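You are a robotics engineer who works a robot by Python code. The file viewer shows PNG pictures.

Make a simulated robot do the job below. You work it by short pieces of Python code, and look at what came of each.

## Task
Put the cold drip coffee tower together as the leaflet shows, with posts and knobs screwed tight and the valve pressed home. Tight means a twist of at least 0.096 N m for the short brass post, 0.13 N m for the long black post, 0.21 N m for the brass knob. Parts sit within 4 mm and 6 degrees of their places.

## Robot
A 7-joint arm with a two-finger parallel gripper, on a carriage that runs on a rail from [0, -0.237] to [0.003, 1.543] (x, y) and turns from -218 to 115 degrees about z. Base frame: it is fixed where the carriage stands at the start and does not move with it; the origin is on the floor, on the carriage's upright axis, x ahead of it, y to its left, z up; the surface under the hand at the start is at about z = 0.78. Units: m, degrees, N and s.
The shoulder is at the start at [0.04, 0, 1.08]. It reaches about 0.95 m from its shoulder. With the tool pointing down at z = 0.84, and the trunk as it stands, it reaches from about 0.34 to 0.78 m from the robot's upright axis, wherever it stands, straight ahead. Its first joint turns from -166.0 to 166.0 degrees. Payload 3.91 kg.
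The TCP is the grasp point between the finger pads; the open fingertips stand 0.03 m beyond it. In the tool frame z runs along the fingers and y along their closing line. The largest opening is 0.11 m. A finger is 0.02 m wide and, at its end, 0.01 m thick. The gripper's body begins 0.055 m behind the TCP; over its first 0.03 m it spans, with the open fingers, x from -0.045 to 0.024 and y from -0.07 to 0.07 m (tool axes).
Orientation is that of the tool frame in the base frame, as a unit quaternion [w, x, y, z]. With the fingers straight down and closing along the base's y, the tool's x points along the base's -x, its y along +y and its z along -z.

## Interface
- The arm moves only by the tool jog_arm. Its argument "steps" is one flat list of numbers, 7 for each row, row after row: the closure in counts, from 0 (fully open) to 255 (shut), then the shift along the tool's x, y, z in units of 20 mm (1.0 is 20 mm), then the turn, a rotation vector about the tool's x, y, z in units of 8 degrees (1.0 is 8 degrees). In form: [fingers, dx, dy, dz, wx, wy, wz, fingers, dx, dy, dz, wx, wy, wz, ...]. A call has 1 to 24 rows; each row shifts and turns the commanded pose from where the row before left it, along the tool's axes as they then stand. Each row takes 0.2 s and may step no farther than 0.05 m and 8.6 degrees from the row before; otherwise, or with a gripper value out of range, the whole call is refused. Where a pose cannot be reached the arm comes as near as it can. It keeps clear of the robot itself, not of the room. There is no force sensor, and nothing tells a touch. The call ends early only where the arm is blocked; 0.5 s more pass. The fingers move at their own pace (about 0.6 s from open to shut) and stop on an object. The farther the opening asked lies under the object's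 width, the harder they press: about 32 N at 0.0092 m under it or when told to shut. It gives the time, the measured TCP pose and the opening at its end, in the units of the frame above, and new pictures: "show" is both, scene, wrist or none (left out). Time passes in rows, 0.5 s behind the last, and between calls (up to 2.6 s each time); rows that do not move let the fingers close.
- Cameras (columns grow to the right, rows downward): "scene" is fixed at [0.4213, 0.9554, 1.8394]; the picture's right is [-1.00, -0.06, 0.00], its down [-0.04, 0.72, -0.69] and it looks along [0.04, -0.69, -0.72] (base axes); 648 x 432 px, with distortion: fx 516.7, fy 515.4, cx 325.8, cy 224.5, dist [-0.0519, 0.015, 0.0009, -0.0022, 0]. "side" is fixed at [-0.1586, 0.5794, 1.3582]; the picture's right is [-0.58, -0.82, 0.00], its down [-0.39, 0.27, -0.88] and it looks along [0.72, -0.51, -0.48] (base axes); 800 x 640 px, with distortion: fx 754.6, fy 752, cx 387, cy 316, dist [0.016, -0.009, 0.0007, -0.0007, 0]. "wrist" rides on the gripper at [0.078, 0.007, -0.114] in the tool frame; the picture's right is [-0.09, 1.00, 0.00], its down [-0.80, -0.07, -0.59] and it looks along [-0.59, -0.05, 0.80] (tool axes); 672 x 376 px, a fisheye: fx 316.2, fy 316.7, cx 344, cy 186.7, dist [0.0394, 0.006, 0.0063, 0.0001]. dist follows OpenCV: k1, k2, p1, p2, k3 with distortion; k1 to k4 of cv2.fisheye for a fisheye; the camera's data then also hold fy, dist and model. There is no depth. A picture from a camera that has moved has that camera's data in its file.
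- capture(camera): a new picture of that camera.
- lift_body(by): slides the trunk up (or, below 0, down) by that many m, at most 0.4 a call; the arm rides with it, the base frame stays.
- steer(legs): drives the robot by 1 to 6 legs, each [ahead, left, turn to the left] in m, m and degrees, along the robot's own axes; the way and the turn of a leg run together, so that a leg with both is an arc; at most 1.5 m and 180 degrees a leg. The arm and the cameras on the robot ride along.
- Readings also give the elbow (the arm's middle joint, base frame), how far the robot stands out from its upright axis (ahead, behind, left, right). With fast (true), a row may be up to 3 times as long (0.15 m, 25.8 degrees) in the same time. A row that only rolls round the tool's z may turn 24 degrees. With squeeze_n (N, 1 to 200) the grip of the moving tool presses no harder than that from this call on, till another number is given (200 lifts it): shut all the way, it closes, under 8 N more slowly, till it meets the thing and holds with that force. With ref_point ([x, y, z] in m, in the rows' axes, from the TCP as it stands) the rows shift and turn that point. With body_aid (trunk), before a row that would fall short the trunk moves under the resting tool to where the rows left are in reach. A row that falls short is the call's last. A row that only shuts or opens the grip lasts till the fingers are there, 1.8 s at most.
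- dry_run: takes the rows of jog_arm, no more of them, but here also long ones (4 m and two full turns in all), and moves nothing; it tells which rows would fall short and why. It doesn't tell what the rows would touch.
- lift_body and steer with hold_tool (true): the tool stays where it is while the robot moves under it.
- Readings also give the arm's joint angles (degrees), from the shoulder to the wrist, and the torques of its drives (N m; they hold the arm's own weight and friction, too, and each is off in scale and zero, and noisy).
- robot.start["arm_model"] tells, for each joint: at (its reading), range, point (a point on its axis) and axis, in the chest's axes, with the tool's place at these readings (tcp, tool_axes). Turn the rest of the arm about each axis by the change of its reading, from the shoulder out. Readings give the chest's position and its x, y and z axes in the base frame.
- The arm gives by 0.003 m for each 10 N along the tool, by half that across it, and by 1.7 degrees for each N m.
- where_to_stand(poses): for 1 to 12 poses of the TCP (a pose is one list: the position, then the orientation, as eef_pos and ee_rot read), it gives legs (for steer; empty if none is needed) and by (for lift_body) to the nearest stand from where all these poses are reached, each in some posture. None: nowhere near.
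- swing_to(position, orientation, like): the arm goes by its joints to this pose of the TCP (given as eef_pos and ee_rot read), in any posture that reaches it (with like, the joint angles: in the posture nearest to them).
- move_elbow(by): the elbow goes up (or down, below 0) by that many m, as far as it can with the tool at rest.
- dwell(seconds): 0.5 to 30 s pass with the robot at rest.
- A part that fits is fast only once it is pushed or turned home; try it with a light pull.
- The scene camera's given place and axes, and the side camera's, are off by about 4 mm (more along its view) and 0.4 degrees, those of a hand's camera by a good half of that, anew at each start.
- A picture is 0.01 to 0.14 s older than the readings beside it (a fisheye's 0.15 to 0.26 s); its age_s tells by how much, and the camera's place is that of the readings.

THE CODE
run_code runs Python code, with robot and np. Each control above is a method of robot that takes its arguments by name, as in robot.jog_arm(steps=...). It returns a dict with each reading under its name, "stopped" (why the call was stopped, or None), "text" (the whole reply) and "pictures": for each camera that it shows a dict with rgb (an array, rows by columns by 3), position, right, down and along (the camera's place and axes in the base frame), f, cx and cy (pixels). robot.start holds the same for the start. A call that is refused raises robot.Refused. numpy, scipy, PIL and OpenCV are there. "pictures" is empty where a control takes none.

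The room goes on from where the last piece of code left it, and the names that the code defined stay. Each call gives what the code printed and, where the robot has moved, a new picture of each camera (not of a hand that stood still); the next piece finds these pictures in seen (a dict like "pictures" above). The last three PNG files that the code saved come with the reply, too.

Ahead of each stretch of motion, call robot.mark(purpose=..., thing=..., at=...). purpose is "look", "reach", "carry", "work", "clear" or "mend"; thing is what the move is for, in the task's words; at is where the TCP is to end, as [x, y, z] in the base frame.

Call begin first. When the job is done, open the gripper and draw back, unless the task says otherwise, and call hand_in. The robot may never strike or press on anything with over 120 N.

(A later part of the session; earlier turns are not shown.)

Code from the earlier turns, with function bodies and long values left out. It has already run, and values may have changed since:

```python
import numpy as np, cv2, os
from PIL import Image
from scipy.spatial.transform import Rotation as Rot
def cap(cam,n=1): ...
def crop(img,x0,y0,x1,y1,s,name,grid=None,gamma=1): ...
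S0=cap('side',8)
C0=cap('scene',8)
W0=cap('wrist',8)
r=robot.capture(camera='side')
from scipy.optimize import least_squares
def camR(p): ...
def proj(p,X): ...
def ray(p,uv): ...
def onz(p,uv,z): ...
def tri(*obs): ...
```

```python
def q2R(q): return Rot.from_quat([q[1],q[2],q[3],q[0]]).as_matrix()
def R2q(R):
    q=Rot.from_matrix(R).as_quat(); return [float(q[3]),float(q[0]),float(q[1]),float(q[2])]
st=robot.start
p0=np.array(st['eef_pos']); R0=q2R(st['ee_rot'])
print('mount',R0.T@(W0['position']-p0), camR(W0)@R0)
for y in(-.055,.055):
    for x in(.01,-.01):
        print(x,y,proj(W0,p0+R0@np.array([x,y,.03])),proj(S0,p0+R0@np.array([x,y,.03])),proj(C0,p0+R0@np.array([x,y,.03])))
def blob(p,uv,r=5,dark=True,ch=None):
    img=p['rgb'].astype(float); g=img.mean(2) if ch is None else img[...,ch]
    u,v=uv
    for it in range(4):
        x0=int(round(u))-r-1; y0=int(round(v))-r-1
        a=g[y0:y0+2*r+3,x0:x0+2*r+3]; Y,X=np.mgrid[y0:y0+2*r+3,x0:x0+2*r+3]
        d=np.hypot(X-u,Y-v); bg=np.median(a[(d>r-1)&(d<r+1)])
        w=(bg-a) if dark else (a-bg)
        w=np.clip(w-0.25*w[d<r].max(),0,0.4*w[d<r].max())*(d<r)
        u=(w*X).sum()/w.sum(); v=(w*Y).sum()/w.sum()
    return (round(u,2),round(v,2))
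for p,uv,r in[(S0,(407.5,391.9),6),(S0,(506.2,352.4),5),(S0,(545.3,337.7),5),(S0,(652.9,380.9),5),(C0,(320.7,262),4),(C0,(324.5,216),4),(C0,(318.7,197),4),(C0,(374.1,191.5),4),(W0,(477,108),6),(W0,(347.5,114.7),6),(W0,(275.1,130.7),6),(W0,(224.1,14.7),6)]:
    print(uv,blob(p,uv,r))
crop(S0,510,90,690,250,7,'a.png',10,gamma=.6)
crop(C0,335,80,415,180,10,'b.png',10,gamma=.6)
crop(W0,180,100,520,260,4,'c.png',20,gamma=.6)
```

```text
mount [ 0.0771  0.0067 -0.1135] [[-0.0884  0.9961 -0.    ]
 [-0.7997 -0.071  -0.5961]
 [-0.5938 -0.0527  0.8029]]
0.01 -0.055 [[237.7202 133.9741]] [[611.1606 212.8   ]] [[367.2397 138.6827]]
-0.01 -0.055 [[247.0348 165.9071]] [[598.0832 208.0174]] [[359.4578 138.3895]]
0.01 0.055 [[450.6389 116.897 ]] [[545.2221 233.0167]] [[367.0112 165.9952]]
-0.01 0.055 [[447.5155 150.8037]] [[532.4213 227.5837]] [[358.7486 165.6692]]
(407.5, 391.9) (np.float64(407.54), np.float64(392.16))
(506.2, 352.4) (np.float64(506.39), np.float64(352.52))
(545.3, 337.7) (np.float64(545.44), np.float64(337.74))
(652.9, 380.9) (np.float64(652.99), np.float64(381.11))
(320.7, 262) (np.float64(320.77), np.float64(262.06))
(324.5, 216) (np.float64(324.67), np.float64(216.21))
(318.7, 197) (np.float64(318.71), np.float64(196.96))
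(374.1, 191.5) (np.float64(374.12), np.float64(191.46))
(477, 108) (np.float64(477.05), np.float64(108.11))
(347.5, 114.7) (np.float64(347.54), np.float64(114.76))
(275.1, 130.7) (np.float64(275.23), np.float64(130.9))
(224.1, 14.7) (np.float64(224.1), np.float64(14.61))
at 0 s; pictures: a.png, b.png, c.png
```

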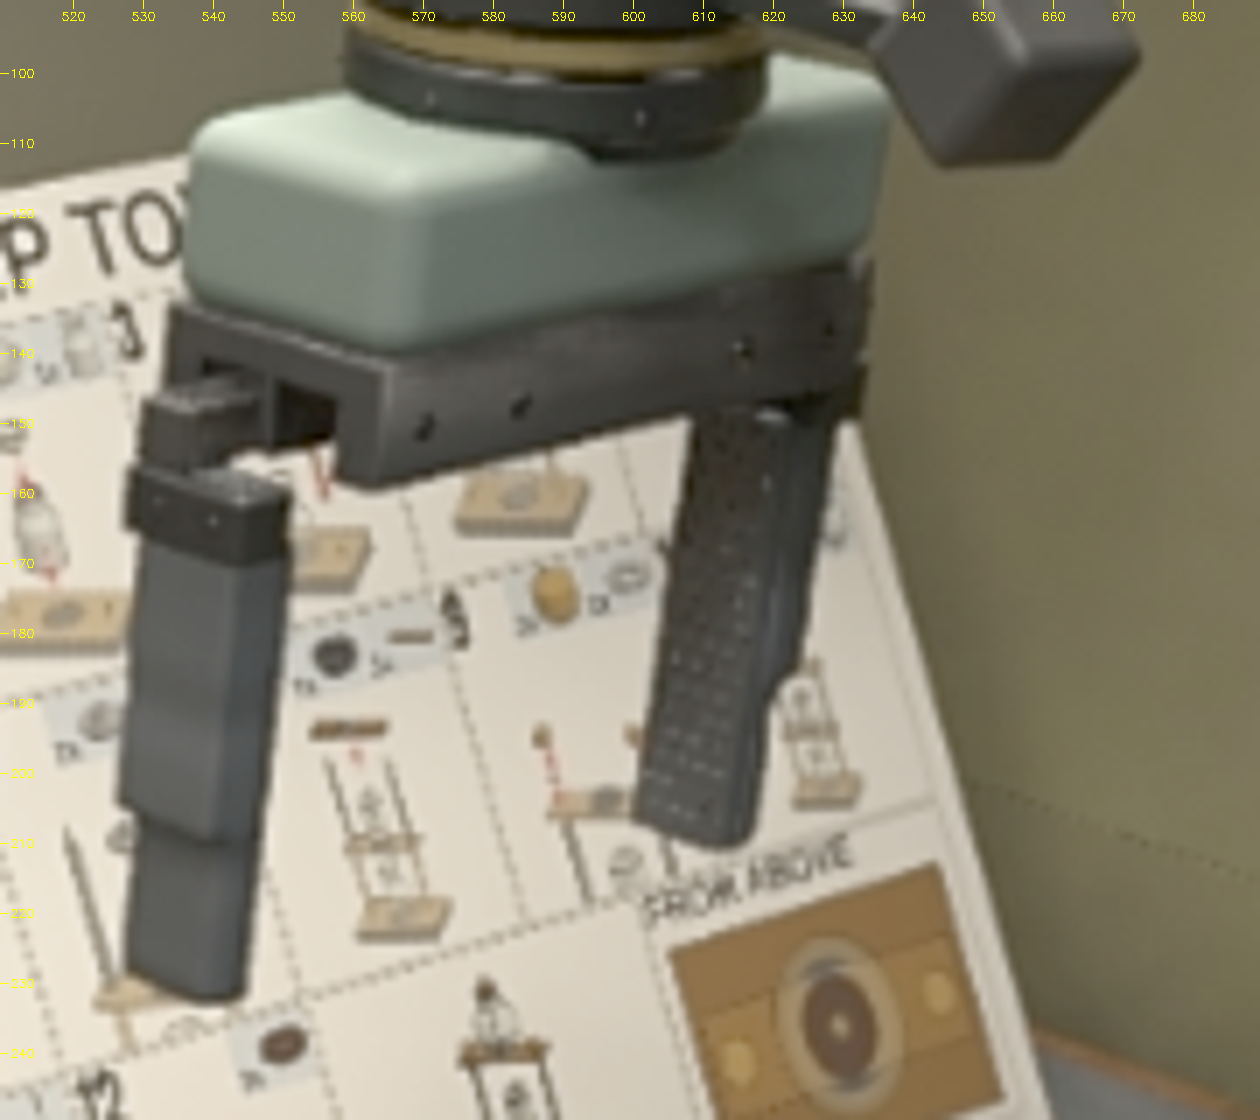

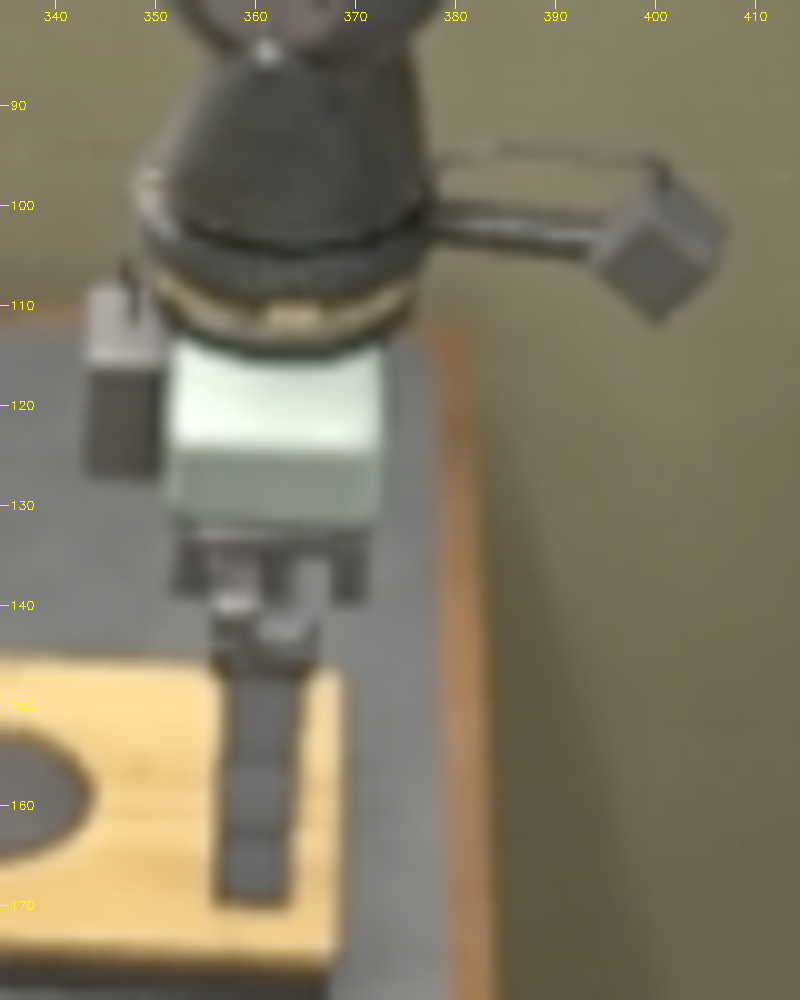

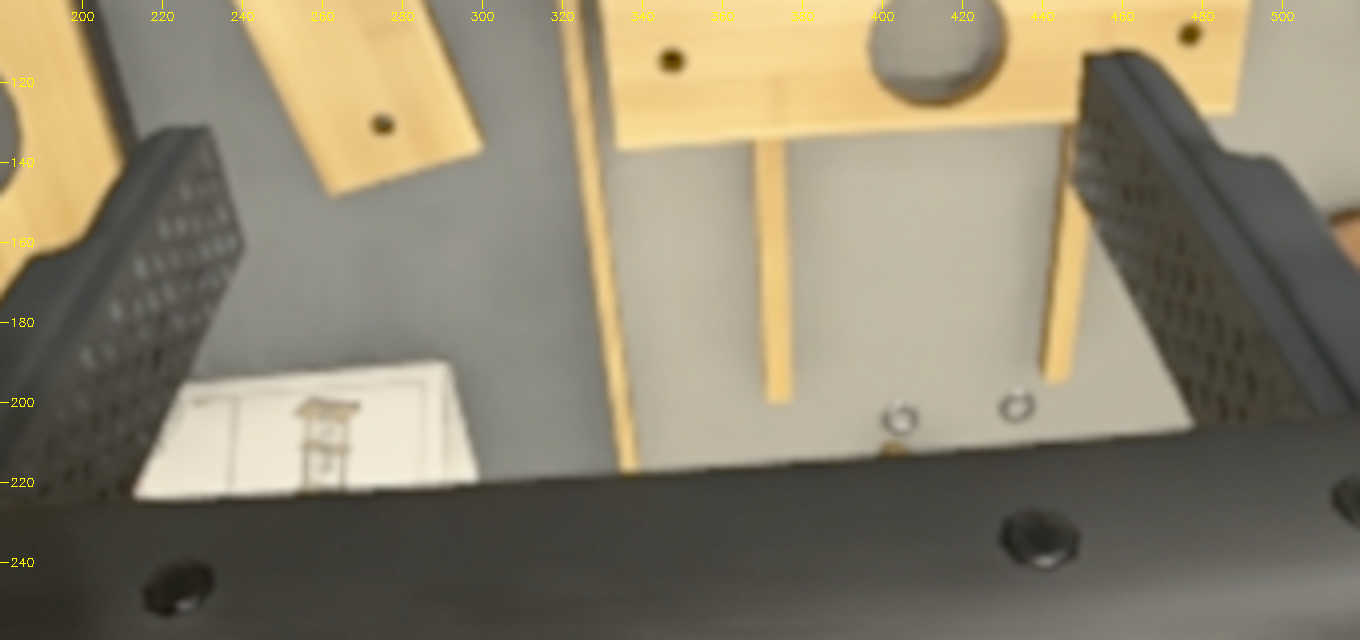

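```python
MT=np.array([0.0771,0.0067,-0.1135]); 
MR=np.array([[-0.0884,0.9961,0],[-0.7997,-0.071,-0.5961],[-0.5938,-0.0527,0.8029]])
# refine nominal mount rotation using the quaternion-free fact that 'right' has no z part
U_,_,V_=np.linalg.svd(MR); MR=U_@V_
CAL={'side':np.zeros(6),'scene':np.zeros(6),'wrist':np.zeros(6)}
def kind(p): return 'wrist' if p['model']=='fisheye' else ('side' if p['f']>700 else 'scene')
def cor(p,c=None,e=None):
    if c is None: c=CAL[kind(p)]
    R=camR(p); q=dict(p)
    pos=p['position']+R.T@c[:3]; R2=Rot.from_rotvec(c[3:]).as_matrix()@R
    if e is not None:
        tp=p['tp']; E=Rot.from_rotvec(e[3:]).as_matrix()
        pos=tp+e[:3]+E@(pos-tp); R2=R2@E.T
    q['position']=pos; q['right'],q['down'],q['along']=R2; return q
def toolpose(w):
    Rt=camR(w).T@MR; return w['position']-Rt@MT,Rt
W0['tp'],W0['tR']=toolpose(W0); print(W0['tp'],W0['tR'])
VIEWS={'S0':S0,'C0':C0,'W0':W0}; POSEOF={'S0':'W0','C0':'W0','W0':'W0'}
OBS=[]  # (view, name, uv, sigma)
def add(name,sig=.4,**kw):
    for v,uv in kw.items(): OBS.append((v,name,np.array(uv,float),sig))
add('hA1',.25,S0=(407.54,392.16),C0=(320.77,262.06),W0=(477.05,108.11))
add('hA2',.25,S0=(506.39,352.52),C0=(324.67,216.21),W0=(347.54,114.76))
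add('hB1',.25,S0=(545.44,337.74),C0=(318.71,196.96),W0=(275.23,130.9))
add('hB2',.25,S0=(652.99,381.11),C0=(374.12,191.46),W0=(224.1,14.61))
add('cA1',.6,S0=(381.7,387.3),C0=(308.2,268.3),W0=(488,127.7))
add('cA2',.6,S0=(409.5,408.8),C0=(331.7,269),W0=(493.3,85.8))
add('cA3',.6,S0=(502.4,339.3),C0=(314.3,210.3),W0=(333.7,136.7))
add('cA4',.6,S0=(531.9,357.5),C0=(335,211.2),W0=(329.5,93.5))
add('cB1',.6,S0=(522.6,340.4),C0=(313.2,205.2),W0=(300.3,136.5))
add('cB2',.6,S0=(544.8,325.6),C0=(310.2,190.7),W0=(262.2,148.6))
add('cB3',.6,S0=(676.7,378),C0=(378.5,184),W0=(197,9.8))
add('cB4',.6,S0=(656.5,396.3),C0=(383,197.3))
add('b1',.6,S0=(551,291.8),C0=(293.6,171.5))
add('b2',.6,S0=(610.3,269.8),C0=(298.2,143.6),W0=(152.2,195.2))
add('b3',.6,S0=(729.8,323.8),C0=(368.3,146.3),W0=(97.3,64.3))
add('b4',.6,S0=(669.3,352.6),C0=(367.7,174.7),W0=(181.7,41))
add('pt1',.6,S0=(72.6,276.6),C0=(180,330.2),W0=(632.7,283))
add('pt2',.6,S0=(120,254),C0=(186,302),W0=(613.5,296.5))
add('pt3',.6,S0=(168.5,254),C0=(194,283.3))
add('pt4',.6,S0=(210.8,233.2),C0=(199.3,256.8))
add('lidh',.4,S0=(302.9,380),C0=(274.2,289.3))
add('w1',.4,S0=(386.9,331.6),C0=(259.5,239.2),W0=(404.3,204))
add('w2',.5,S0=(360,341.7),C0=(257.6,252.7),W0=(433.6,201.2))
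add('frod',.5,S0=(175.7,456),C0=(282.2,361.4),W0=(612.3,141))
add('leafL',.8,S0=(494.5,313),C0=(283.2,197.3),W0=(291.3,189.5))
add('T_sc1',.6,S0=(570.1,150.5),W0=(521.3,225.3)); add('T_sc2',.6,S0=(583.7,147.7),W0=(439.4,234))
add('T_sc3',.6,S0=(615.7,139.6),W0=(223.7,246)); add('T_sc4',.6,S0=(628,136.6),W0=(155,248))
add('T_f1',1.0,W0=(231.8,130.6),S0=(613.3,210.5)); add('T_f2',1.0,W0=(240.6,161.3),S0=(599.7,206.3))
add('T_f3',1.0,W0=(450.3,112.7)); add('T_f4',1.0,W0=(447.3,145))
add('T_fo',1.0,C0=(359.3,170.2),S0=(533.3,231.7))
def BA(verbose=True):
    names=sorted({o[1] for o in OBS}); wv=[v for v in VIEWS if kind(VIEWS[v])=='wrist']
    for n in names:
        if n not in PTS:
            ob=[(cor(VIEWS[v]),uv) for v,m,uv,s in OBS if m==n]
            X=tri(*ob)[0] if len(ob)>1 else None
            PTS[n]=X
    x0=np.concatenate([CAL['side'],CAL['scene'],CAL['wrist']]+[ERR.get(v,np.zeros(6)) for v in wv]+[PTS[n] for n in names])
    byv={}
    for o in OBS: byv.setdefault(o[0],[]).append(o)
    def unpack(x):
        cal={'side':x[:6],'scene':x[6:12],'wrist':x[12:18]}
        err={v:x[18+6*i:24+6*i] for i,v in enumerate(wv)}; k=18+6*len(wv)
        return cal,err,{n:x[k+3*i:k+3*i+3] for i,n in enumerate(names)}
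    def res(x,det=False):
        cal,err,P=unpack(x); r=[]; D=[]
        for v,ol in byv.items():
            p=VIEWS[v]; q=cor(p,cal[kind(p)],err.get(v))
            X=[]
            for o in ol:
                Y=P[o[1]]
                if o[1].startswith('T_'):
                    w=VIEWS[POSEOF[v]]; e=err[POSEOF[v]]
                    Y=w['tp']+e[:3]+Rot.from_rotvec(e[3:]).apply(w['tR']@Y)
                X.append(Y)
            d=proj(q,X)-np.array([o[2] for o in ol]); r.append((d/np.array([o[3] for o in ol])[:,None]).ravel())
            D+=[(v,o[1],np.round(dd,1)) for o,dd in zip(ol,d) if np.abs(dd).max()>2.2*o[3]]
        if det: return D
        for k in('side','scene'): r+= [cal[k][:3]/np.array([.004,.004,.006]),cal[k][3:]/np.radians(.4)]
        r+=[cal['wrist'][:3]/np.array([.002,.002,.003]),cal['wrist'][3:]/np.radians(.25)]
        for v in wv: r+=[err[v][:3]/.0004,err[v][3:]/np.radians(.08)]
        r.append(np.array(cons(P)))
        return np.concatenate(r)
    s=least_squares(res,x0,x_scale=1e-3,loss='soft_l1',f_scale=2)
    cal,err,P=unpack(s.x); CAL.update({k:v.copy() for k,v in cal.items()}); ERR.update(err); PTS.update(P)
    cov=np.linalg.inv(s.jac.T@s.jac); sd=np.sqrt(np.diag(cov)); _,_,SD=unpack(sd)
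    if verbose:
        print('cost',2*s.cost,len(s.fun)-len(s.x))
        for i,k in enumerate(('side','scene','wrist')): print(k,CAL[k][:3]*1e3,np.degrees(CAL[k][3:]),'sd',sd[6*i:6*i+3]*1e3,np.degrees(sd[6*i+3:6*i+6]))
        for v in wv: print(v,ERR[v][:3]*1e3,np.degrees(ERR[v][3:]))
        print(res(s.x,True))
    return SD
PTS={'T_f1':np.array([.01,-.055,.03]),'T_f2':np.array([-.01,-.055,.03]),'T_f3':np.array([.01,.055,.03]),'T_f4':np.array([-.01,.055,.03]),'T_fo':np.array([0,.064,.03]),
 'T_sc1':np.array([.022,.05,-.063]),'T_sc2':np.array([.022,.03,-.063]),'T_sc3':np.array([.022,-.03,-.063]),'T_sc4':np.array([.022,-.05,-.063])}; ERR={}
def cons(P):
    r=[]
    for n,X in(('T_f1',[.01,-.055,.03]),('T_f2',[-.01,-.055,.03]),('T_f3',[.01,.055,.03]),('T_f4',[-.01,.055,.03])): r+=list((P[n]-X)/.0008)
    m=np.array([1,-1,1])
    r+=list((P['T_f1']-m*P['T_f3'])/.0001)+list((P['T_f2']-m*P['T_f4'])/.0001)+[(P['T_f1'][0]+P['T_f2'][0])/.0002]
    r+=list((P['T_fo']-[0,.064,.03])/np.array([.0002,.001,.0005]))
    r+=list((P['T_sc1']-m*P['T_sc4'])/.0001)+list((P['T_sc2']-m*P['T_sc3'])/.0001)+[(P['T_sc1'][0]-P['T_sc2'][0])/.0001,(P['T_sc1'][2]-P['T_sc2'][2])/.0001]
    for g in LEVEL:
        g=[n for n in g if n in P]
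        z=np.array([P[n][2] for n in g]); r+=list((z-z.mean())/.0002)
    return r
LEVEL=[['hA1','hA2','cA1','cA2','cA3','cA4'],['hB1','hB2','cB1','cB2','cB3','cB4'],['b1','b2','b3','b4'],['pt1','pt3'],['pt2','pt4'],['w1','w2']]
SD=BA()
for n in sorted(PTS): print(n,PTS[n],SD[n]*1e3)
```

```text
[ 0.3916 -0.0714  1.0674] [[-1.     0.    -0.002]
 [ 0.     1.     0.   ]
 [ 0.002  0.    -1.   ]]
cost 40.26264248339895 122
side [-0.1411 -0.6893  6.779 ] [ 0.1416 -0.0475  0.1016] sd [2.3457 2.0597 3.4341] [0.134  0.1458 0.1167]
scene [ 0.6741 -1.498  -1.6209] [-0.185  -0.3058 -0.1814] sd [3.1556 3.0063 5.0278] [0.1201 0.1337 0.1773]
wrist [1.6908 1.0027 2.9668] [ 0.3587 -0.0558 -0.0694] sd [0.2446 0.5902 0.9593] [0.1734 0.1195 0.095 ]
W0 [-0.016   0.0201 -0.0089] [-0.0059 -0.0235  0.0131]
[]
T_f1 [ 0.0097 -0.0554  0.0297] [0.2848 0.417  0.5278]
T_f2 [-0.0097 -0.0555  0.0301] [0.2853 0.4252 0.5144]
T_f3 [0.0097 0.0554 0.0297] [0.293  0.4166 0.5287]
T_f4 [-0.0097  0.0555  0.0301] [0.2938 0.4246 0.5152]
T_fo [-0.      0.0643  0.0302] [0.1982 0.8734 0.4889]
T_sc1 [ 0.0224  0.0461 -0.0628] [0.6434 0.4567 0.8225]
T_sc2 [ 0.0224  0.0254 -0.0627] [0.6441 0.2704 0.823 ]
T_sc3 [ 0.0224 -0.0254 -0.0627] [0.6492 0.2728 0.8252]
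T_sc4 [ 0.0223 -0.0461 -0.0628] [0.6491 0.4607 0.8239]
b1 [ 0.5859 -0.2694  0.8048] [2.228  2.3365 1.9211]
b2 [ 0.586  -0.4133  0.8048] [2.0927 2.5597 1.9223]
b3 [ 0.3561 -0.4094  0.8049] [1.3286 2.3014 1.9196]
b4 [ 0.3569 -0.2664  0.8048] [1.1588 1.5628 1.9137]
cA1 [0.5097 0.1173 0.8108] [1.4317 1.2288 1.4826]
cA2 [0.45   0.1167 0.8108] [1.2592 1.1635 1.4806]
cA3 [ 0.5101 -0.0933  0.8108] [1.3685 1.069  1.4838]
cA4 [ 0.4502 -0.0923  0.8108] [1.1951 0.9971 1.4828]
cB1 [ 0.5168 -0.1415  0.7888] [1.5183 1.1855 1.6551]
cB2 [ 0.5301 -0.2008  0.7888] [1.5966 1.3703 1.6565]
cB3 [ 0.3243 -0.2435  0.7888] [1.1249 1.336  1.6551]
cB4 [ 0.3118 -0.1841  0.7888] [1.2808 1.6052 1.6568]
frod [0.5491 0.3786 0.7941] [1.7872 1.9802 1.823 ]
hA1 [0.4804 0.0971 0.8109] [1.1903 1.0078 1.4705]
hA2 [ 0.4801 -0.0727  0.8108] [1.1319 0.8349 1.4769]
hB1 [ 0.5037 -0.1754  0.7888] [1.3409 1.0707 1.6499]
hB2 [ 0.3376 -0.2099  0.7888] [0.9963 1.0676 1.6438]
leafL [ 0.6108 -0.1724  0.784 ] [2.4009 1.9251 2.6184]
lidh [0.5906 0.1867 0.8038] [1.9154 1.6229 1.9331]
pt1 [0.7406 0.4111 0.9573] [2.1611 2.2115 1.6188]
pt2 [0.7401 0.3517 0.9724] [2.0872 2.0241 1.5558]
pt3 [0.7399 0.2918 0.9573] [2.3007 2.0008 1.6262]
pt4 [0.7396 0.2316 0.9724] [2.2727 1.8676 1.5636]
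w1 [0.6546 0.0063 0.7877] [1.8102 1.1735 1.7659]
w2 [0.6531 0.0557 0.7877] [1.85   1.2675 1.7689]
at 0 s; pictures: none, as the robot has not moved
```

```python
from scipy.ndimage import map_coordinates, gaussian_filter
def V(n): return cor(VIEWS[n],None,ERR.get(n))
def circ(c,r,a0=0,a1=360,n=72,R=None):
    t=np.radians(np.linspace(a0,a1,n,endpoint=False)); P=np.stack([r*np.cos(t),r*np.sin(t),0*t],1)
    if R is not None: P=P@R.T
    return np.array(c)+P
def edges(p,X,Xn,w=2.0,sign=0):
    uv=proj(p,X); t=proj(p,Xn)-uv; t/=np.linalg.norm(t,axis=1)[:,None]+1e-12; nr=np.stack([t[:,1],-t[:,0]],1)
    s=np.arange(-w-.75,w+.76,.25); pts=uv[:,None,:]+s[None,:,None]*nr[:,None,:]
    img=p['rgb'].astype(float)
    prof=np.stack([map_coordinates(img[...,c],[pts[...,1],pts[...,0]],order=3 if 0 else 1,mode='nearest') for c in range(3)],-1)
    prof=gaussian_filter(prof,(0,1.5,0))
    d=prof[:,4:]-prof[:,:-4]; g=np.linalg.norm(d,axis=2); ss=s[2:-2]
    if sign: g=g*(np.sign(d.sum(2))==sign)
    k=g[:,1:-1].argmax(1)+1; i=np.arange(len(k)); a,b,c=g[i,k-1],g[i,k],g[i,k+1]
    off=np.clip(.5*(a-c)/(a-2*b+c-1e-9),-1,1)
    H,Wd=img.shape[:2]
    ok=(k>1)&(k<len(ss)-2)&(b>4)&(uv[:,0]>2)&(uv[:,0]<Wd-3)&(uv[:,1]>2)&(uv[:,1]<H-3)
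    return uv+nr*(ss[k]+off*.25)[:,None],nr,ok
def fitcirc(views,c,r,fix={},ws=(3,2,1.5),arcs=None,pr=True):
    x=np.array([*c,r],float); free=[i for i in range(4) if 'xyzr'[i] not in fix]
    for k,v in fix.items(): x['xyzr'.index(k)]=v
    for w in ws:
        E=[]
        for j,p in enumerate(views):
            a0,a1=(arcs[j] if arcs and arcs[j] else (0,360))
            e,nr,ok=edges(p,circ(x[:3],x[3],a0,a1),circ(x[:3],x[3],a0+1,a1+1),w); E.append((p,a0,a1,e,nr,ok))
        def f(y):
            z=x.copy(); z[free]=y
            return np.concatenate([((proj(p,circ(z[:3],z[3],a0,a1))-e)*nr).sum(1)[ok] for p,a0,a1,e,nr,ok in E])
        s=least_squares(f,x[free],loss='cauchy',f_scale=.4,x_scale=1e-3); x[free]=s.x
    if pr: print(np.round(x,4),'n',len(s.fun),'med',round(np.median(np.abs(s.fun)),2))
    return x
def show(p,box,s,name,curves=(),pts=(),gamma=1,grid=20):
    x0,y0,x1,y1=[int(b) for b in box]; H,Wd=p['rgb'].shape[:2]; x0=max(x0,0); y0=max(y0,0); x1=min(x1,Wd); y1=min(y1,H)
    im=crop(p,x0,y0,x1,y1,s,'/tmp/_t.png',grid,gamma)
    for X in curves:
        for u in (proj(p,X)-[x0,y0]+.5)*s:
            if np.all(np.abs(u)<1e4): cv2.circle(im,(int(u[0]),int(u[1])),1,(255,0,0),-1)
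    for X in pts:
        u=((proj(p,X)-[x0,y0]+.5)*s)[0]; cv2.drawMarker(im,(int(u[0]),int(u[1])),(0,255,0),cv2.MARKER_CROSS,10,1)
    if name: Image.fromarray(im).save(name)
    return im
s,c,w=V('S0'),V('C0'),V('W0')
G={}
def init(su,cu): return tri((s,su),(c,cu))[0]
for n,su,cu,r,vs in[('carafe_rim',(131.5,344.8),(226.3,335.3),.027,[s,c]),('cyl_rim',(276.7,288.5),(232.3,258),.027,[s,c]),('globe_rim',(371,229),(218,195.5),.025,[s,c]),
   ('funnel',(371,469),(356,302),.028,[s,c,w]),('ring1',(295,498),(350.5,334),.028,[s,c,w]),('ring2',(175.3,508),(321.7,375.5),.028,[s,c]),('lid',(302.9,380.3),(274,289.5),.028,[s,c]),
   ('disp',(229.5,394.5),(255,320.5),.028,[s,c,w]),('filter',(175.5,456.5),(282,361.3),.024,[s,c,w]),('sleeve',(266.7,319.5),(215.6,274.7),.018,[s,c]),
   ('holeA',(458.5,371),(322.3,237.7),.022,[s,c,w]),('holeB',(596.5,358),(346.2,194),.022,[s,c,w]),('recess',(637,306.5),(331.8,158.6),.037,[s,c,w])]:
    X=init(su,cu); print(n,X,end=' -> '); G[n]=fitcirc(vs,X,r)
cur=[circ(g[:3],g[3],n=40) for g in G.values()]
show(s,(40,200,440,550),3.4,'a.png',cur); show(s,(400,250,750,450),3.5,'b.png',cur); show(c,(160,130,400,400),4.5,'c.png',cur)
```

```text
carafe_rim [0.6635 0.376  0.8877] -> [0.6619 0.3774 0.8886 0.0246] n 131 med 0.21
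cyl_rim [0.6879 0.1666 0.894 ] -> [0.6869 0.1688 0.8946 0.0277] n 138 med 0.21
globe_rim [ 0.7618 -0.0377  0.9083] -> [ 0.7627 -0.0387  0.9089  0.027 ] n 125 med 0.37
funnel [0.3867 0.2161 0.8083] -> [0.3857 0.2172 0.8093 0.0291] n 216 med 0.12
ring1 [0.3978 0.3051 0.8047] -> [0.3978 0.3051 0.8043 0.0279] n 204 med 0.1
ring2 [0.458  0.4129 0.8029] -> [0.4572 0.4137 0.8041 0.0279] n 141 med 0.15
lid [0.5912 0.1862 0.8031] -> [0.5905 0.1865 0.8028 0.0295] n 141 med 0.19
disp [0.6261 0.2755 0.7961] -> [0.6253 0.2756 0.7963 0.0291] n 200 med 0.19
filter [0.5497 0.3783 0.7934] -> [0.5486 0.3786 0.7936 0.0239] n 216 med 0.18
sleeve [0.7411 0.161  0.8192] -> [0.745  0.1593 0.8182 0.0161] n 134 med 0.27
holeA [0.4813 0.0118 0.8115] -> [0.4805 0.0122 0.8108 0.0231] n 216 med 0.1
holeB [ 0.4216 -0.1935  0.7884] -> [ 0.4206 -0.1924  0.7887  0.0231] n 214 med 0.12
recess [ 0.4721 -0.3406  0.8047] -> [ 0.4715 -0.3402  0.8048  0.0384] n 216 med 0.12
at 0 s; pictures: b.png, _t.png, c.png
```

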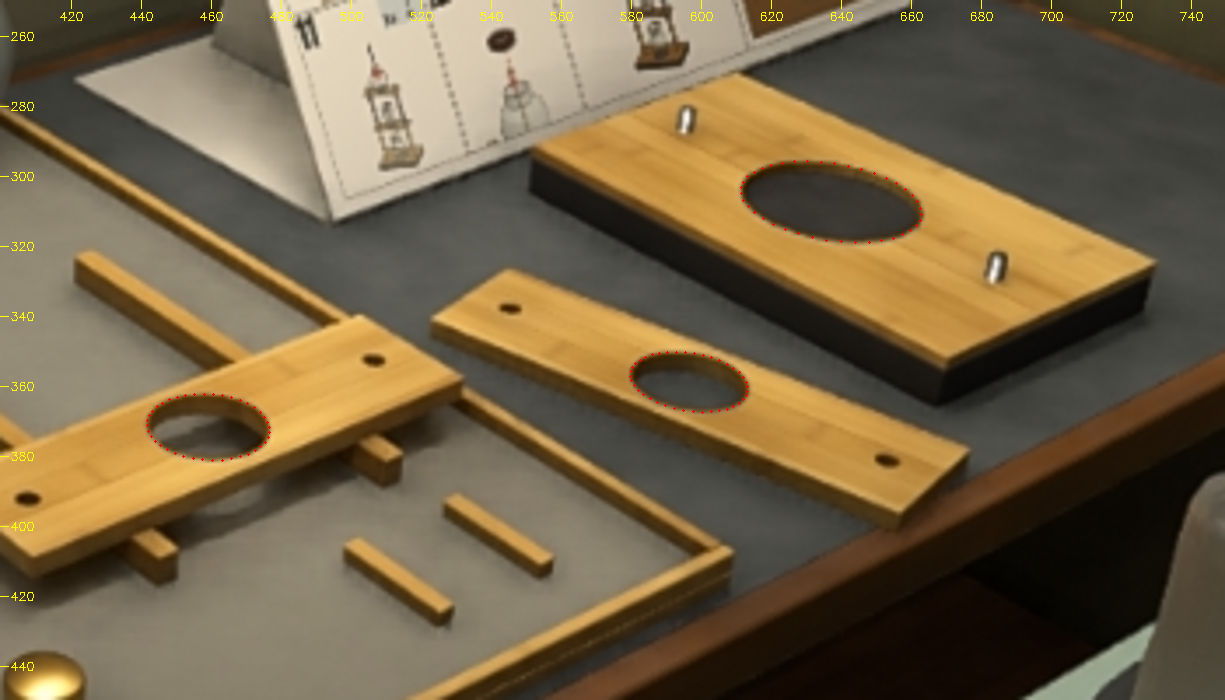

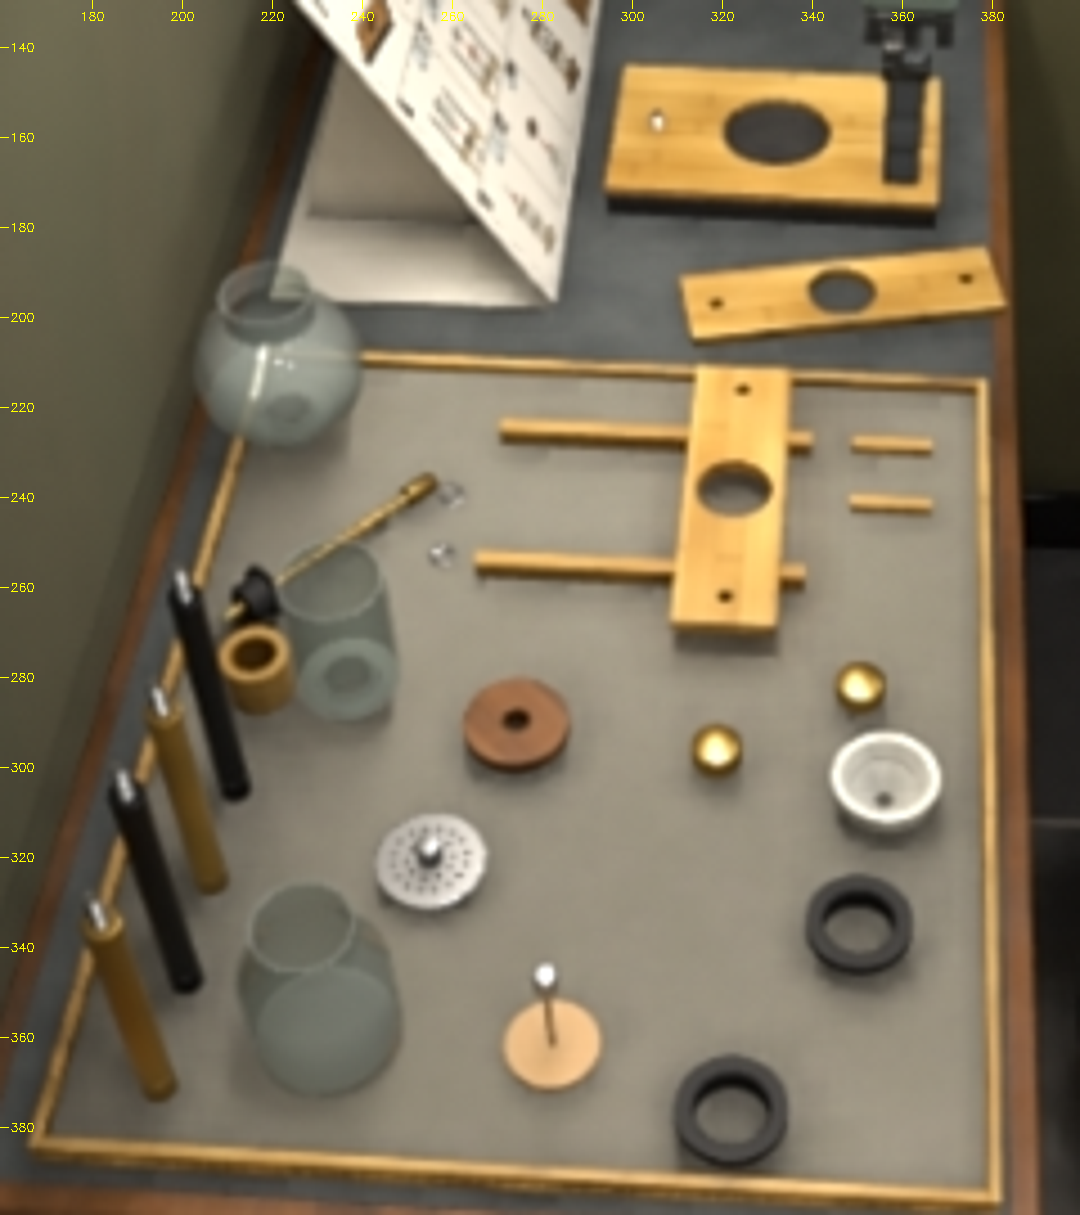

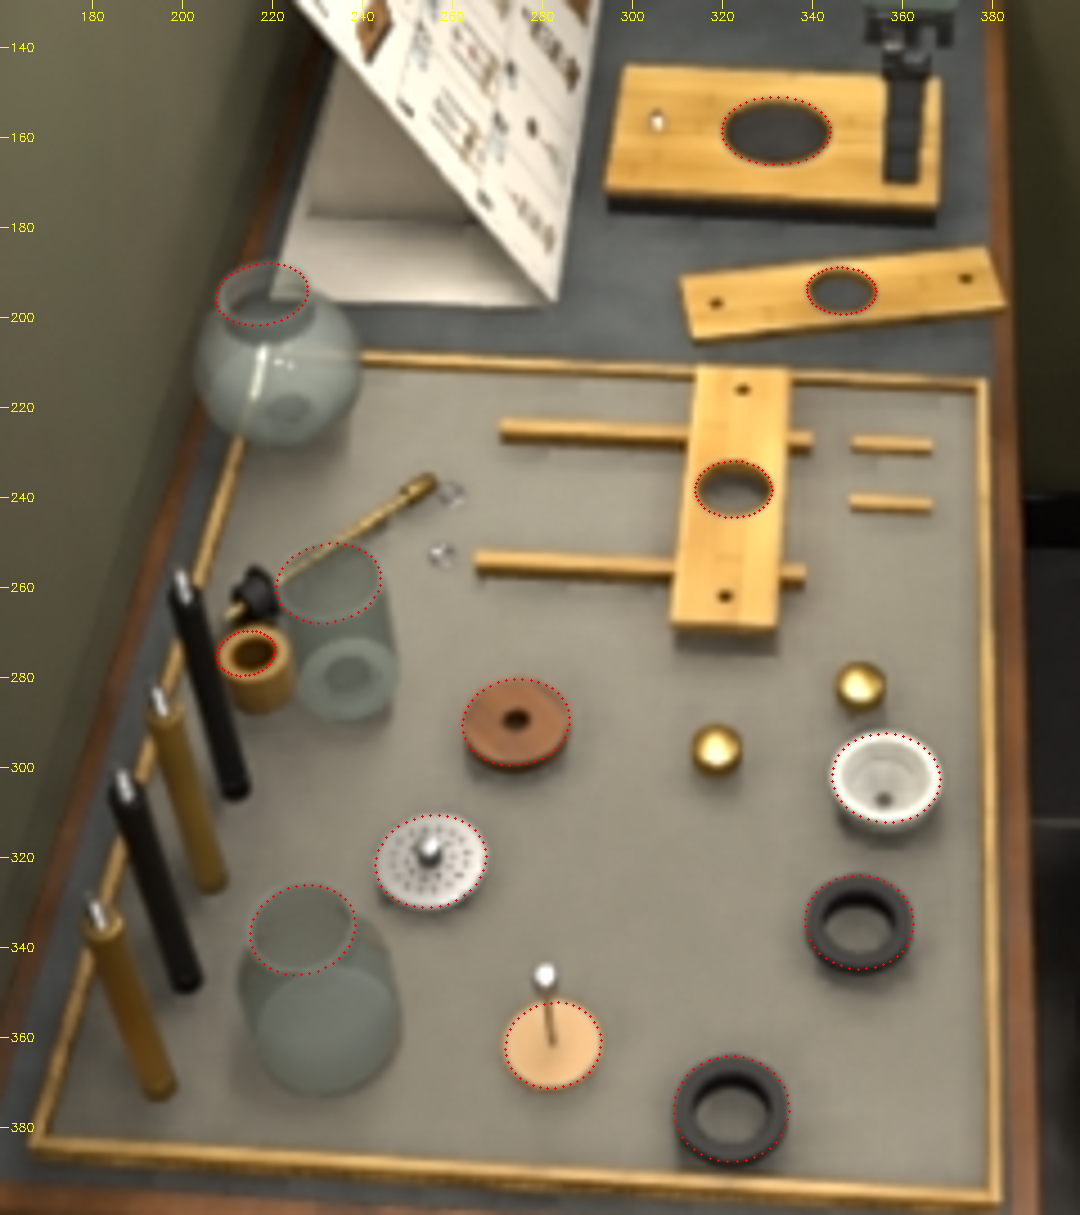

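```python
def crop(img,x0,y0,x1,y1,s,name,grid=None,gamma=1):
    if isinstance(img,dict): img=img['rgb']
    a=img[y0:y1,x0:x1]
    if gamma!=1: a=(255*(a/255.)**gamma).astype(np.uint8)
    im=np.array(Image.fromarray(a).resize((int((x1-x0)*s),int((y1-y0)*s)),Image.BICUBIC))
    if grid:
        for x in range((x0//grid+1)*grid,x1,grid):
            X=int((x-x0+.5)*s); cv2.line(im,(X,0),(X,8),(255,255,0),1); cv2.putText(im,str(x),(X-12,20),cv2.FONT_HERSHEY_SIMPLEX,.4,(255,255,0),1)
        for y in range((y0//grid+1)*grid,y1,grid):
            Y=int((y-y0+.5)*s); cv2.line(im,(0,Y),(8,Y),(255,255,0),1); cv2.putText(im,str(y),(10,Y+4),cv2.FONT_HERSHEY_SIMPLEX,.4,(255,255,0),1)
    if name and '_t' not in name: Image.fromarray(im).save(name)
    return im
print('leaf top L',tri((s,(441,130.5)),(c,(221,123.3))))
print('leaf bot R',tri((s,(660,251)),(c,(295,117.5)),(w,(96.5,206.5))))
print('tray corners',tri((s,(55,378.7)),(c,(166.3,383.5))),tri((s,(609,407)),(c,(378.7,213.8))),tri((s,(192,619)),(c,(381.7,395))))
print('table far edge',onz(s,[(35,383),(440,259),(660,238),(780,283)],.78))
print('table near edge',onz(c,[(390,412),(383,113)],.78))
def onx(p,uv,x):
    d=ray(p,uv); t=(x-p['position'][0])/d[:,0]; return np.squeeze(p['position']+d*t[:,None])
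for xw in(.83,.86,.9): print('bracket foot',xw,onx(c,[(20,137)],xw))
for z in (1.3,1.4,1.5,1.6): print('wall shelf',z,onz(c,[(238,78),(268,0),(0,77)],z).ravel())
cx_,cy_=G['carafe_rim'][:2]
cur=[circ([cx_,cy_,z],r) for z,r in((.8886,.0262),(.787,.0355),(.84,.037))]
show(s,(90,320,200,440),8,'a.png',cur,grid=10); show(c,(195,315,265,385),12,'b.png',cur,grid=10)
crop(C0,0,0,320,220,4,'c.png',20,gamma=.7)
def Rdown(yaw=0):  # yaw 0: tool x = -X, closing along Y
    return Rot.from_euler('z',yaw,degrees=True).as_matrix()@np.diag([-1.,1,-1])
def pose(p,R): return [float(v) for v in p]+R2q(R)
print(robot.where_to_stand(poses=[pose([.662,.377,.89],Rdown()),pose([.662,.377,.98],Rdown()),pose([.4715,-.34,.9],Rdown())]))
print(robot.where_to_stand(poses=[pose([.74,.411,.92],Rdown()),pose([.74,.411,1.0],Rdown())]))
```

```text
leaf top L (array([ 0.7614, -0.1721,  1.0444]), [array([ 0.3, -0.4]), array([-0.1,  0.3])])
leaf bot R (array([ 0.6155, -0.5902,  0.7853]), [array([-0.3, -0.2]), array([-0.1, -0. ]), array([-0.2, -0.4])])
tray corners (array([0.7947, 0.4493, 0.796 ]), [array([ 0.7, -0.7]), array([0. , 0.6])]) (array([ 0.3258, -0.1064,  0.7954]), [array([ 0.1, -0.1]), array([-0.,  0.])]) (array([0.3263, 0.4485, 0.7928]), [array([ 1.9, -2.4]), array([0.3, 1.2])])
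table far edge [[ 0.8251  0.4717  0.78  ]
 [ 0.8308 -0.2371  0.78  ]
 [ 0.6622 -0.6539  0.78  ]
 [ 0.4161 -0.6561  0.78  ]]
table near edge [[ 0.3085  0.4774  0.78  ]
 [ 0.3001 -0.6461  0.78  ]]
bracket foot 0.83 [0.83   0.4568 1.4606]
bracket foot 0.86 [0.86   0.4203 1.4326]
bracket foot 0.9 [0.9    0.3715 1.3954]
wall shelf 1.3 [ 0.6494  0.0293  1.3     0.6413 -0.3614  1.3     1.145   0.0452  1.3   ]
wall shelf 1.4 [ 0.6072  0.2003  1.4     0.6006 -0.1183  1.4     1.0113  0.2133  1.4   ]
wall shelf 1.5 [0.5649 0.3713 1.5    0.5598 0.1249 1.5    0.8775 0.3813 1.5   ]
wall shelf 1.6 [0.5227 0.5423 1.6    0.5191 0.368  1.6    0.7438 0.5494 1.6   ]
{'stopped': None, 'text': 'legs: [[0.0001, 0.073, 0.0]]\nby: 0.0', 'legs': [[0.0001, 0.073, 0.0]], 'by': 0.0, 'pictures': {}}
{'stopped': None, 'text': 'legs: None\nby: None', 'legs': None, 'by': None, 'pictures': {}}
at 0 s; pictures: scene, wrist, side, a.png, b.png, c.png
```

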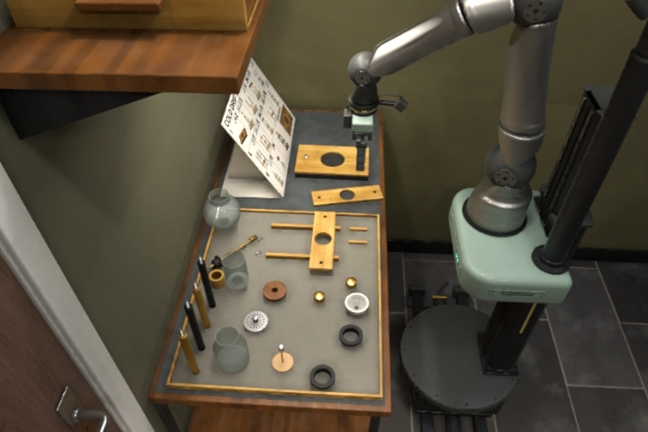

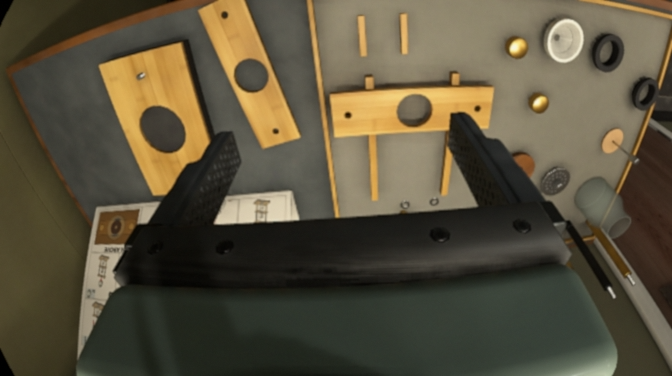

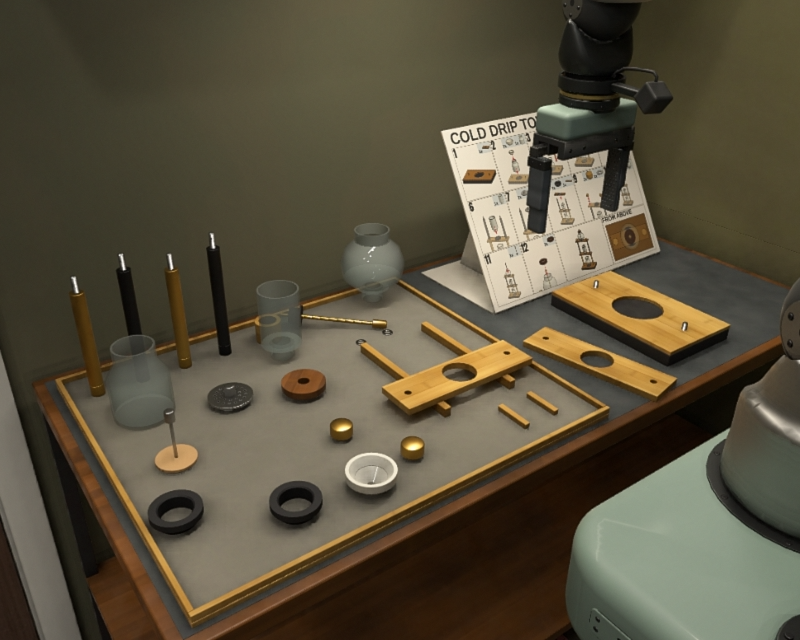

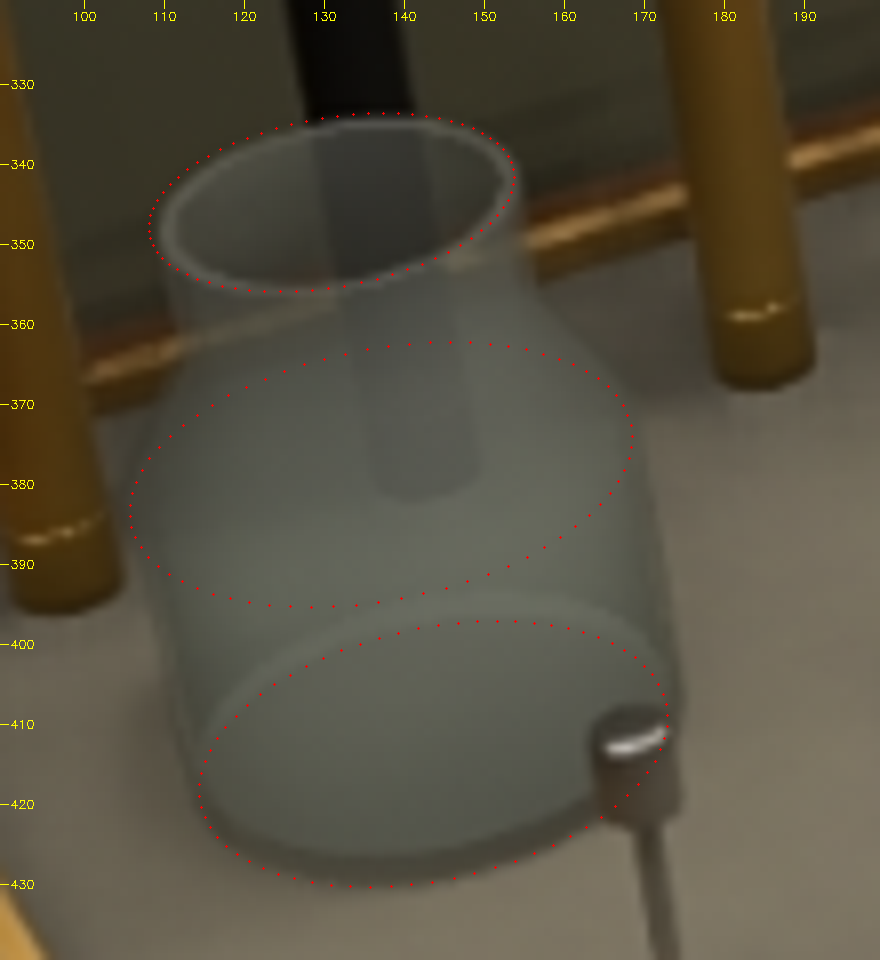

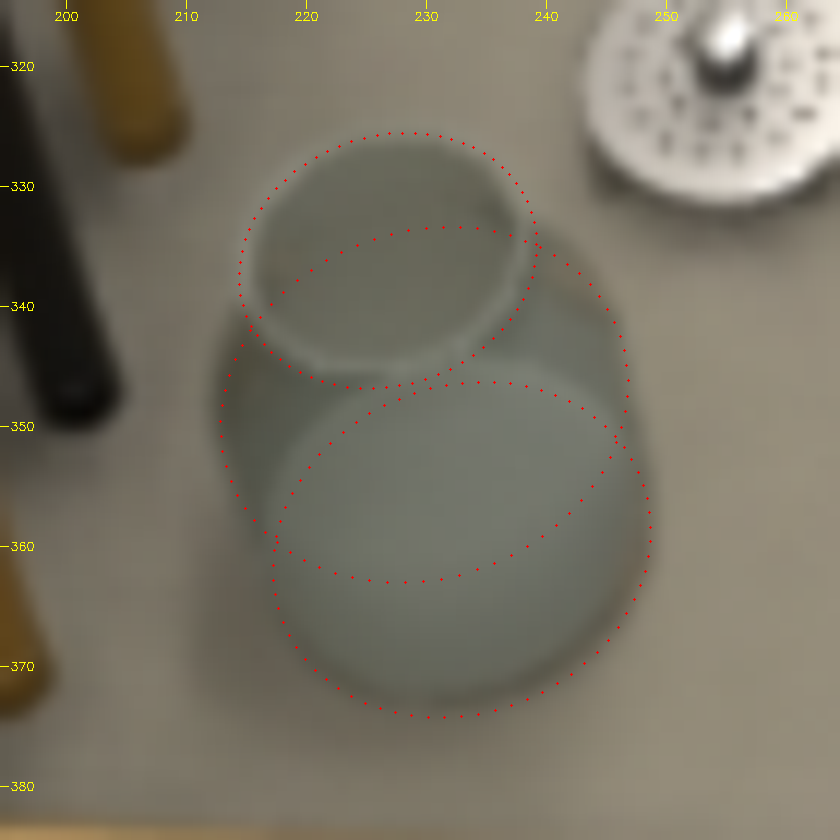

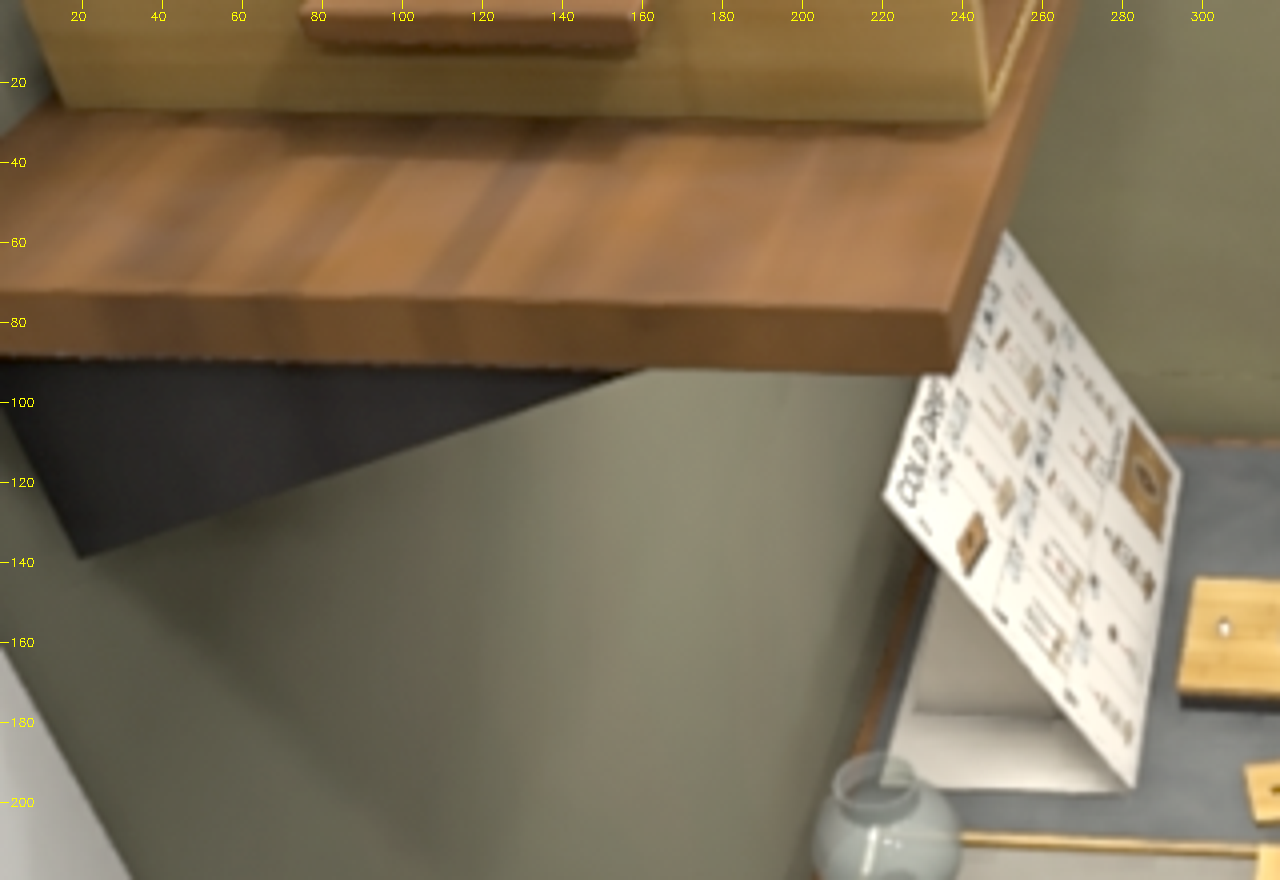

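```python
from scipy.spatial.transform import Slerp
class St: pass
A=St(); A.p=np.array([.3916,-.0714,1.0674]); A.R=Rdown(0); A.g=0; A.r=robot.start; A.log=[]
def cnt(w): return float(np.clip(255*(1-w/.11),0,255))
def meas(r=None):
    r=r or A.r; return np.array(r['eef_pos']),q2R(r['ee_rot'])
def rep(r,tag=''):
    A.r=r; p,R=meas(r); e=Rot.from_matrix(R@A.R.T).as_rotvec()
    A.log.append((tag,A.p.copy(),A.R.copy(),r))
    print(tag,'t',r['t'],'pos',p,'err mm',np.round((p-A.p)*1e3,1),'rot',np.round(np.degrees(e),2),'w',r['width'],'stop',r['stopped'])
    print('   q',r['joint angles'],'tau',r['joint torques'])
    return r
def rows_of(poses,p=None,R=None):
    p=A.p if p is None else p; R=A.R if R is None else R; out=[]
    for P_,R_,g in poses:
        out+= [float(g)]+list(map(float,R.T@(P_-p)/.02))+list(map(float,np.degrees(Rot.from_matrix(R.T@R_).as_rotvec())/8)); p,R=P_,R_
    return out
def plan(wps,v=.045,wv=7.8,blend=.04,acc=.018,vend=None):
    """wps: list of (p,R or None,grip or None). Rounded polyline, eased ends."""
    P=[A.p]; Rs=[A.R]; Gs=[A.g]
    for w_ in wps:
        P.append(np.array(w_[0],float)); Rs.append(w_[1] if len(w_)>1 and w_[1] is not None else Rs[-1]); Gs.append(w_[2] if len(w_)>2 and w_[2] is not None else Gs[-1])
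    k=v/wv; L=[max(np.linalg.norm(P[i+1]-P[i]),k*np.degrees(Rot.from_matrix(Rs[i].T@Rs[i+1]).magnitude()),1e-6) for i in range(len(P)-1)]
    S=np.r_[0,np.cumsum(L)]; sl=Slerp(S,Rot.from_matrix(np.array(Rs))); PP=np.array(P)
    def lin(s): return np.array([np.interp(s,S,PP[:,j]) for j in range(3)])
    def at(s):
        for i in range(1,len(S)-1):
            b=min(blend,.5*L[i-1],.5*L[i])
            if abs(s-S[i])<b:
                t=(s-S[i]+b)/(2*b); a_,c_=lin(S[i]-b),lin(S[i]+b)
                return (1-t)**2*a_+2*t*(1-t)*PP[i]+t*t*c_
        return lin(s)
    n=1; ae=acc if vend is None else vend
    while True:
        st=np.minimum(v,np.minimum(acc*(np.arange(n)+.7),ae*(np.arange(n)[::-1]+.5)))
        if st.sum()>=S[-1]: break
        n+=1
    ss=np.minimum(np.cumsum(st)/st.sum()*S[-1],S[-1])
    return [(at(s),sl(s).as_matrix(),np.interp(s,S,Gs)) for s in ss]
def run(poses,tag='',check=True,**kw):
    r=None
    n=len(poses); k=-(-n//24); m=-(-n//k)
    for i in range(0,n,m):
        ch=poses[i:i+m]; rows=rows_of(ch)
        if check:
            d=robot.dry_run(steps=rows)
            A.dry=d
            if not dry_ok(d): print('DRY',d['text']); raise RuntimeError('dry run')
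        r=robot.jog_arm(steps=rows,**kw); A.p,A.R,A.g=ch[-1][0].copy(),ch[-1][1].copy(),ch[-1][2]; rep(r,tag+f'[{len(ch)}]')
        if r['stopped']: print(r['text']); raise RuntimeError('stopped')
    return r
def go(wps,tag='',squeeze_n=None,**kw):
    ex={} if squeeze_n is None else {'squeeze_n':squeeze_n}
    return run(plan(wps,**kw),tag,**ex)
def grip(g,f=None,n=1,tag='grip'):
    ex={} if f is None else {'squeeze_n':f}
    return run([(A.p,A.R,g)]*n,tag,check=False,**ex)
def slide(dy):
    before=np.array(A.r['robot x, y, heading']); pm,Rm=meas()
    r=robot.steer(legs=[[0,float(dy),0]]); p,R=meas(r)
    A.p=A.p+(p-pm); rep(r,'steer'); print('   base',r['robot x, y, heading'],r['chest position']); return r
def mark(purpose,thing,at): robot.mark(purpose=purpose,thing=thing,at=[round(float(a),4) for a in at])
car=np.array([.6622,.3767,.8886])
mark('reach','carafe',[car[0],car[1],.848])
slide(.09)
ps=plan([([.60,.33,1.03],None,None),([car[0]-.005,car[1],.965],None,None)],blend=.1)
d=robot.dry_run(steps=rows_of(ps)); print(len(ps),d)
```

```text
steer t 1.3 pos [0.3907 0.0177 1.0659] err mm [ 0. -0.  0.] rot [0.   0.11 0.  ] w 0.11 stop None
   q [23.5, 1.6, 12.1, 125.6, -0.4, 52.9, -11.1] tau [0.59, -10.06, 0.93, -10.43, 0.23, 0.15, -0.03]
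   base [-0.0008, 0.0901, -0.2] [0.0003, 0.0904, 1.0792]
13 {'stopped': None, 'text': 'every row is in reach', 'every row is in reach': '', 'pictures': {}}
at 1 s; pictures: scene, wrist, side
```

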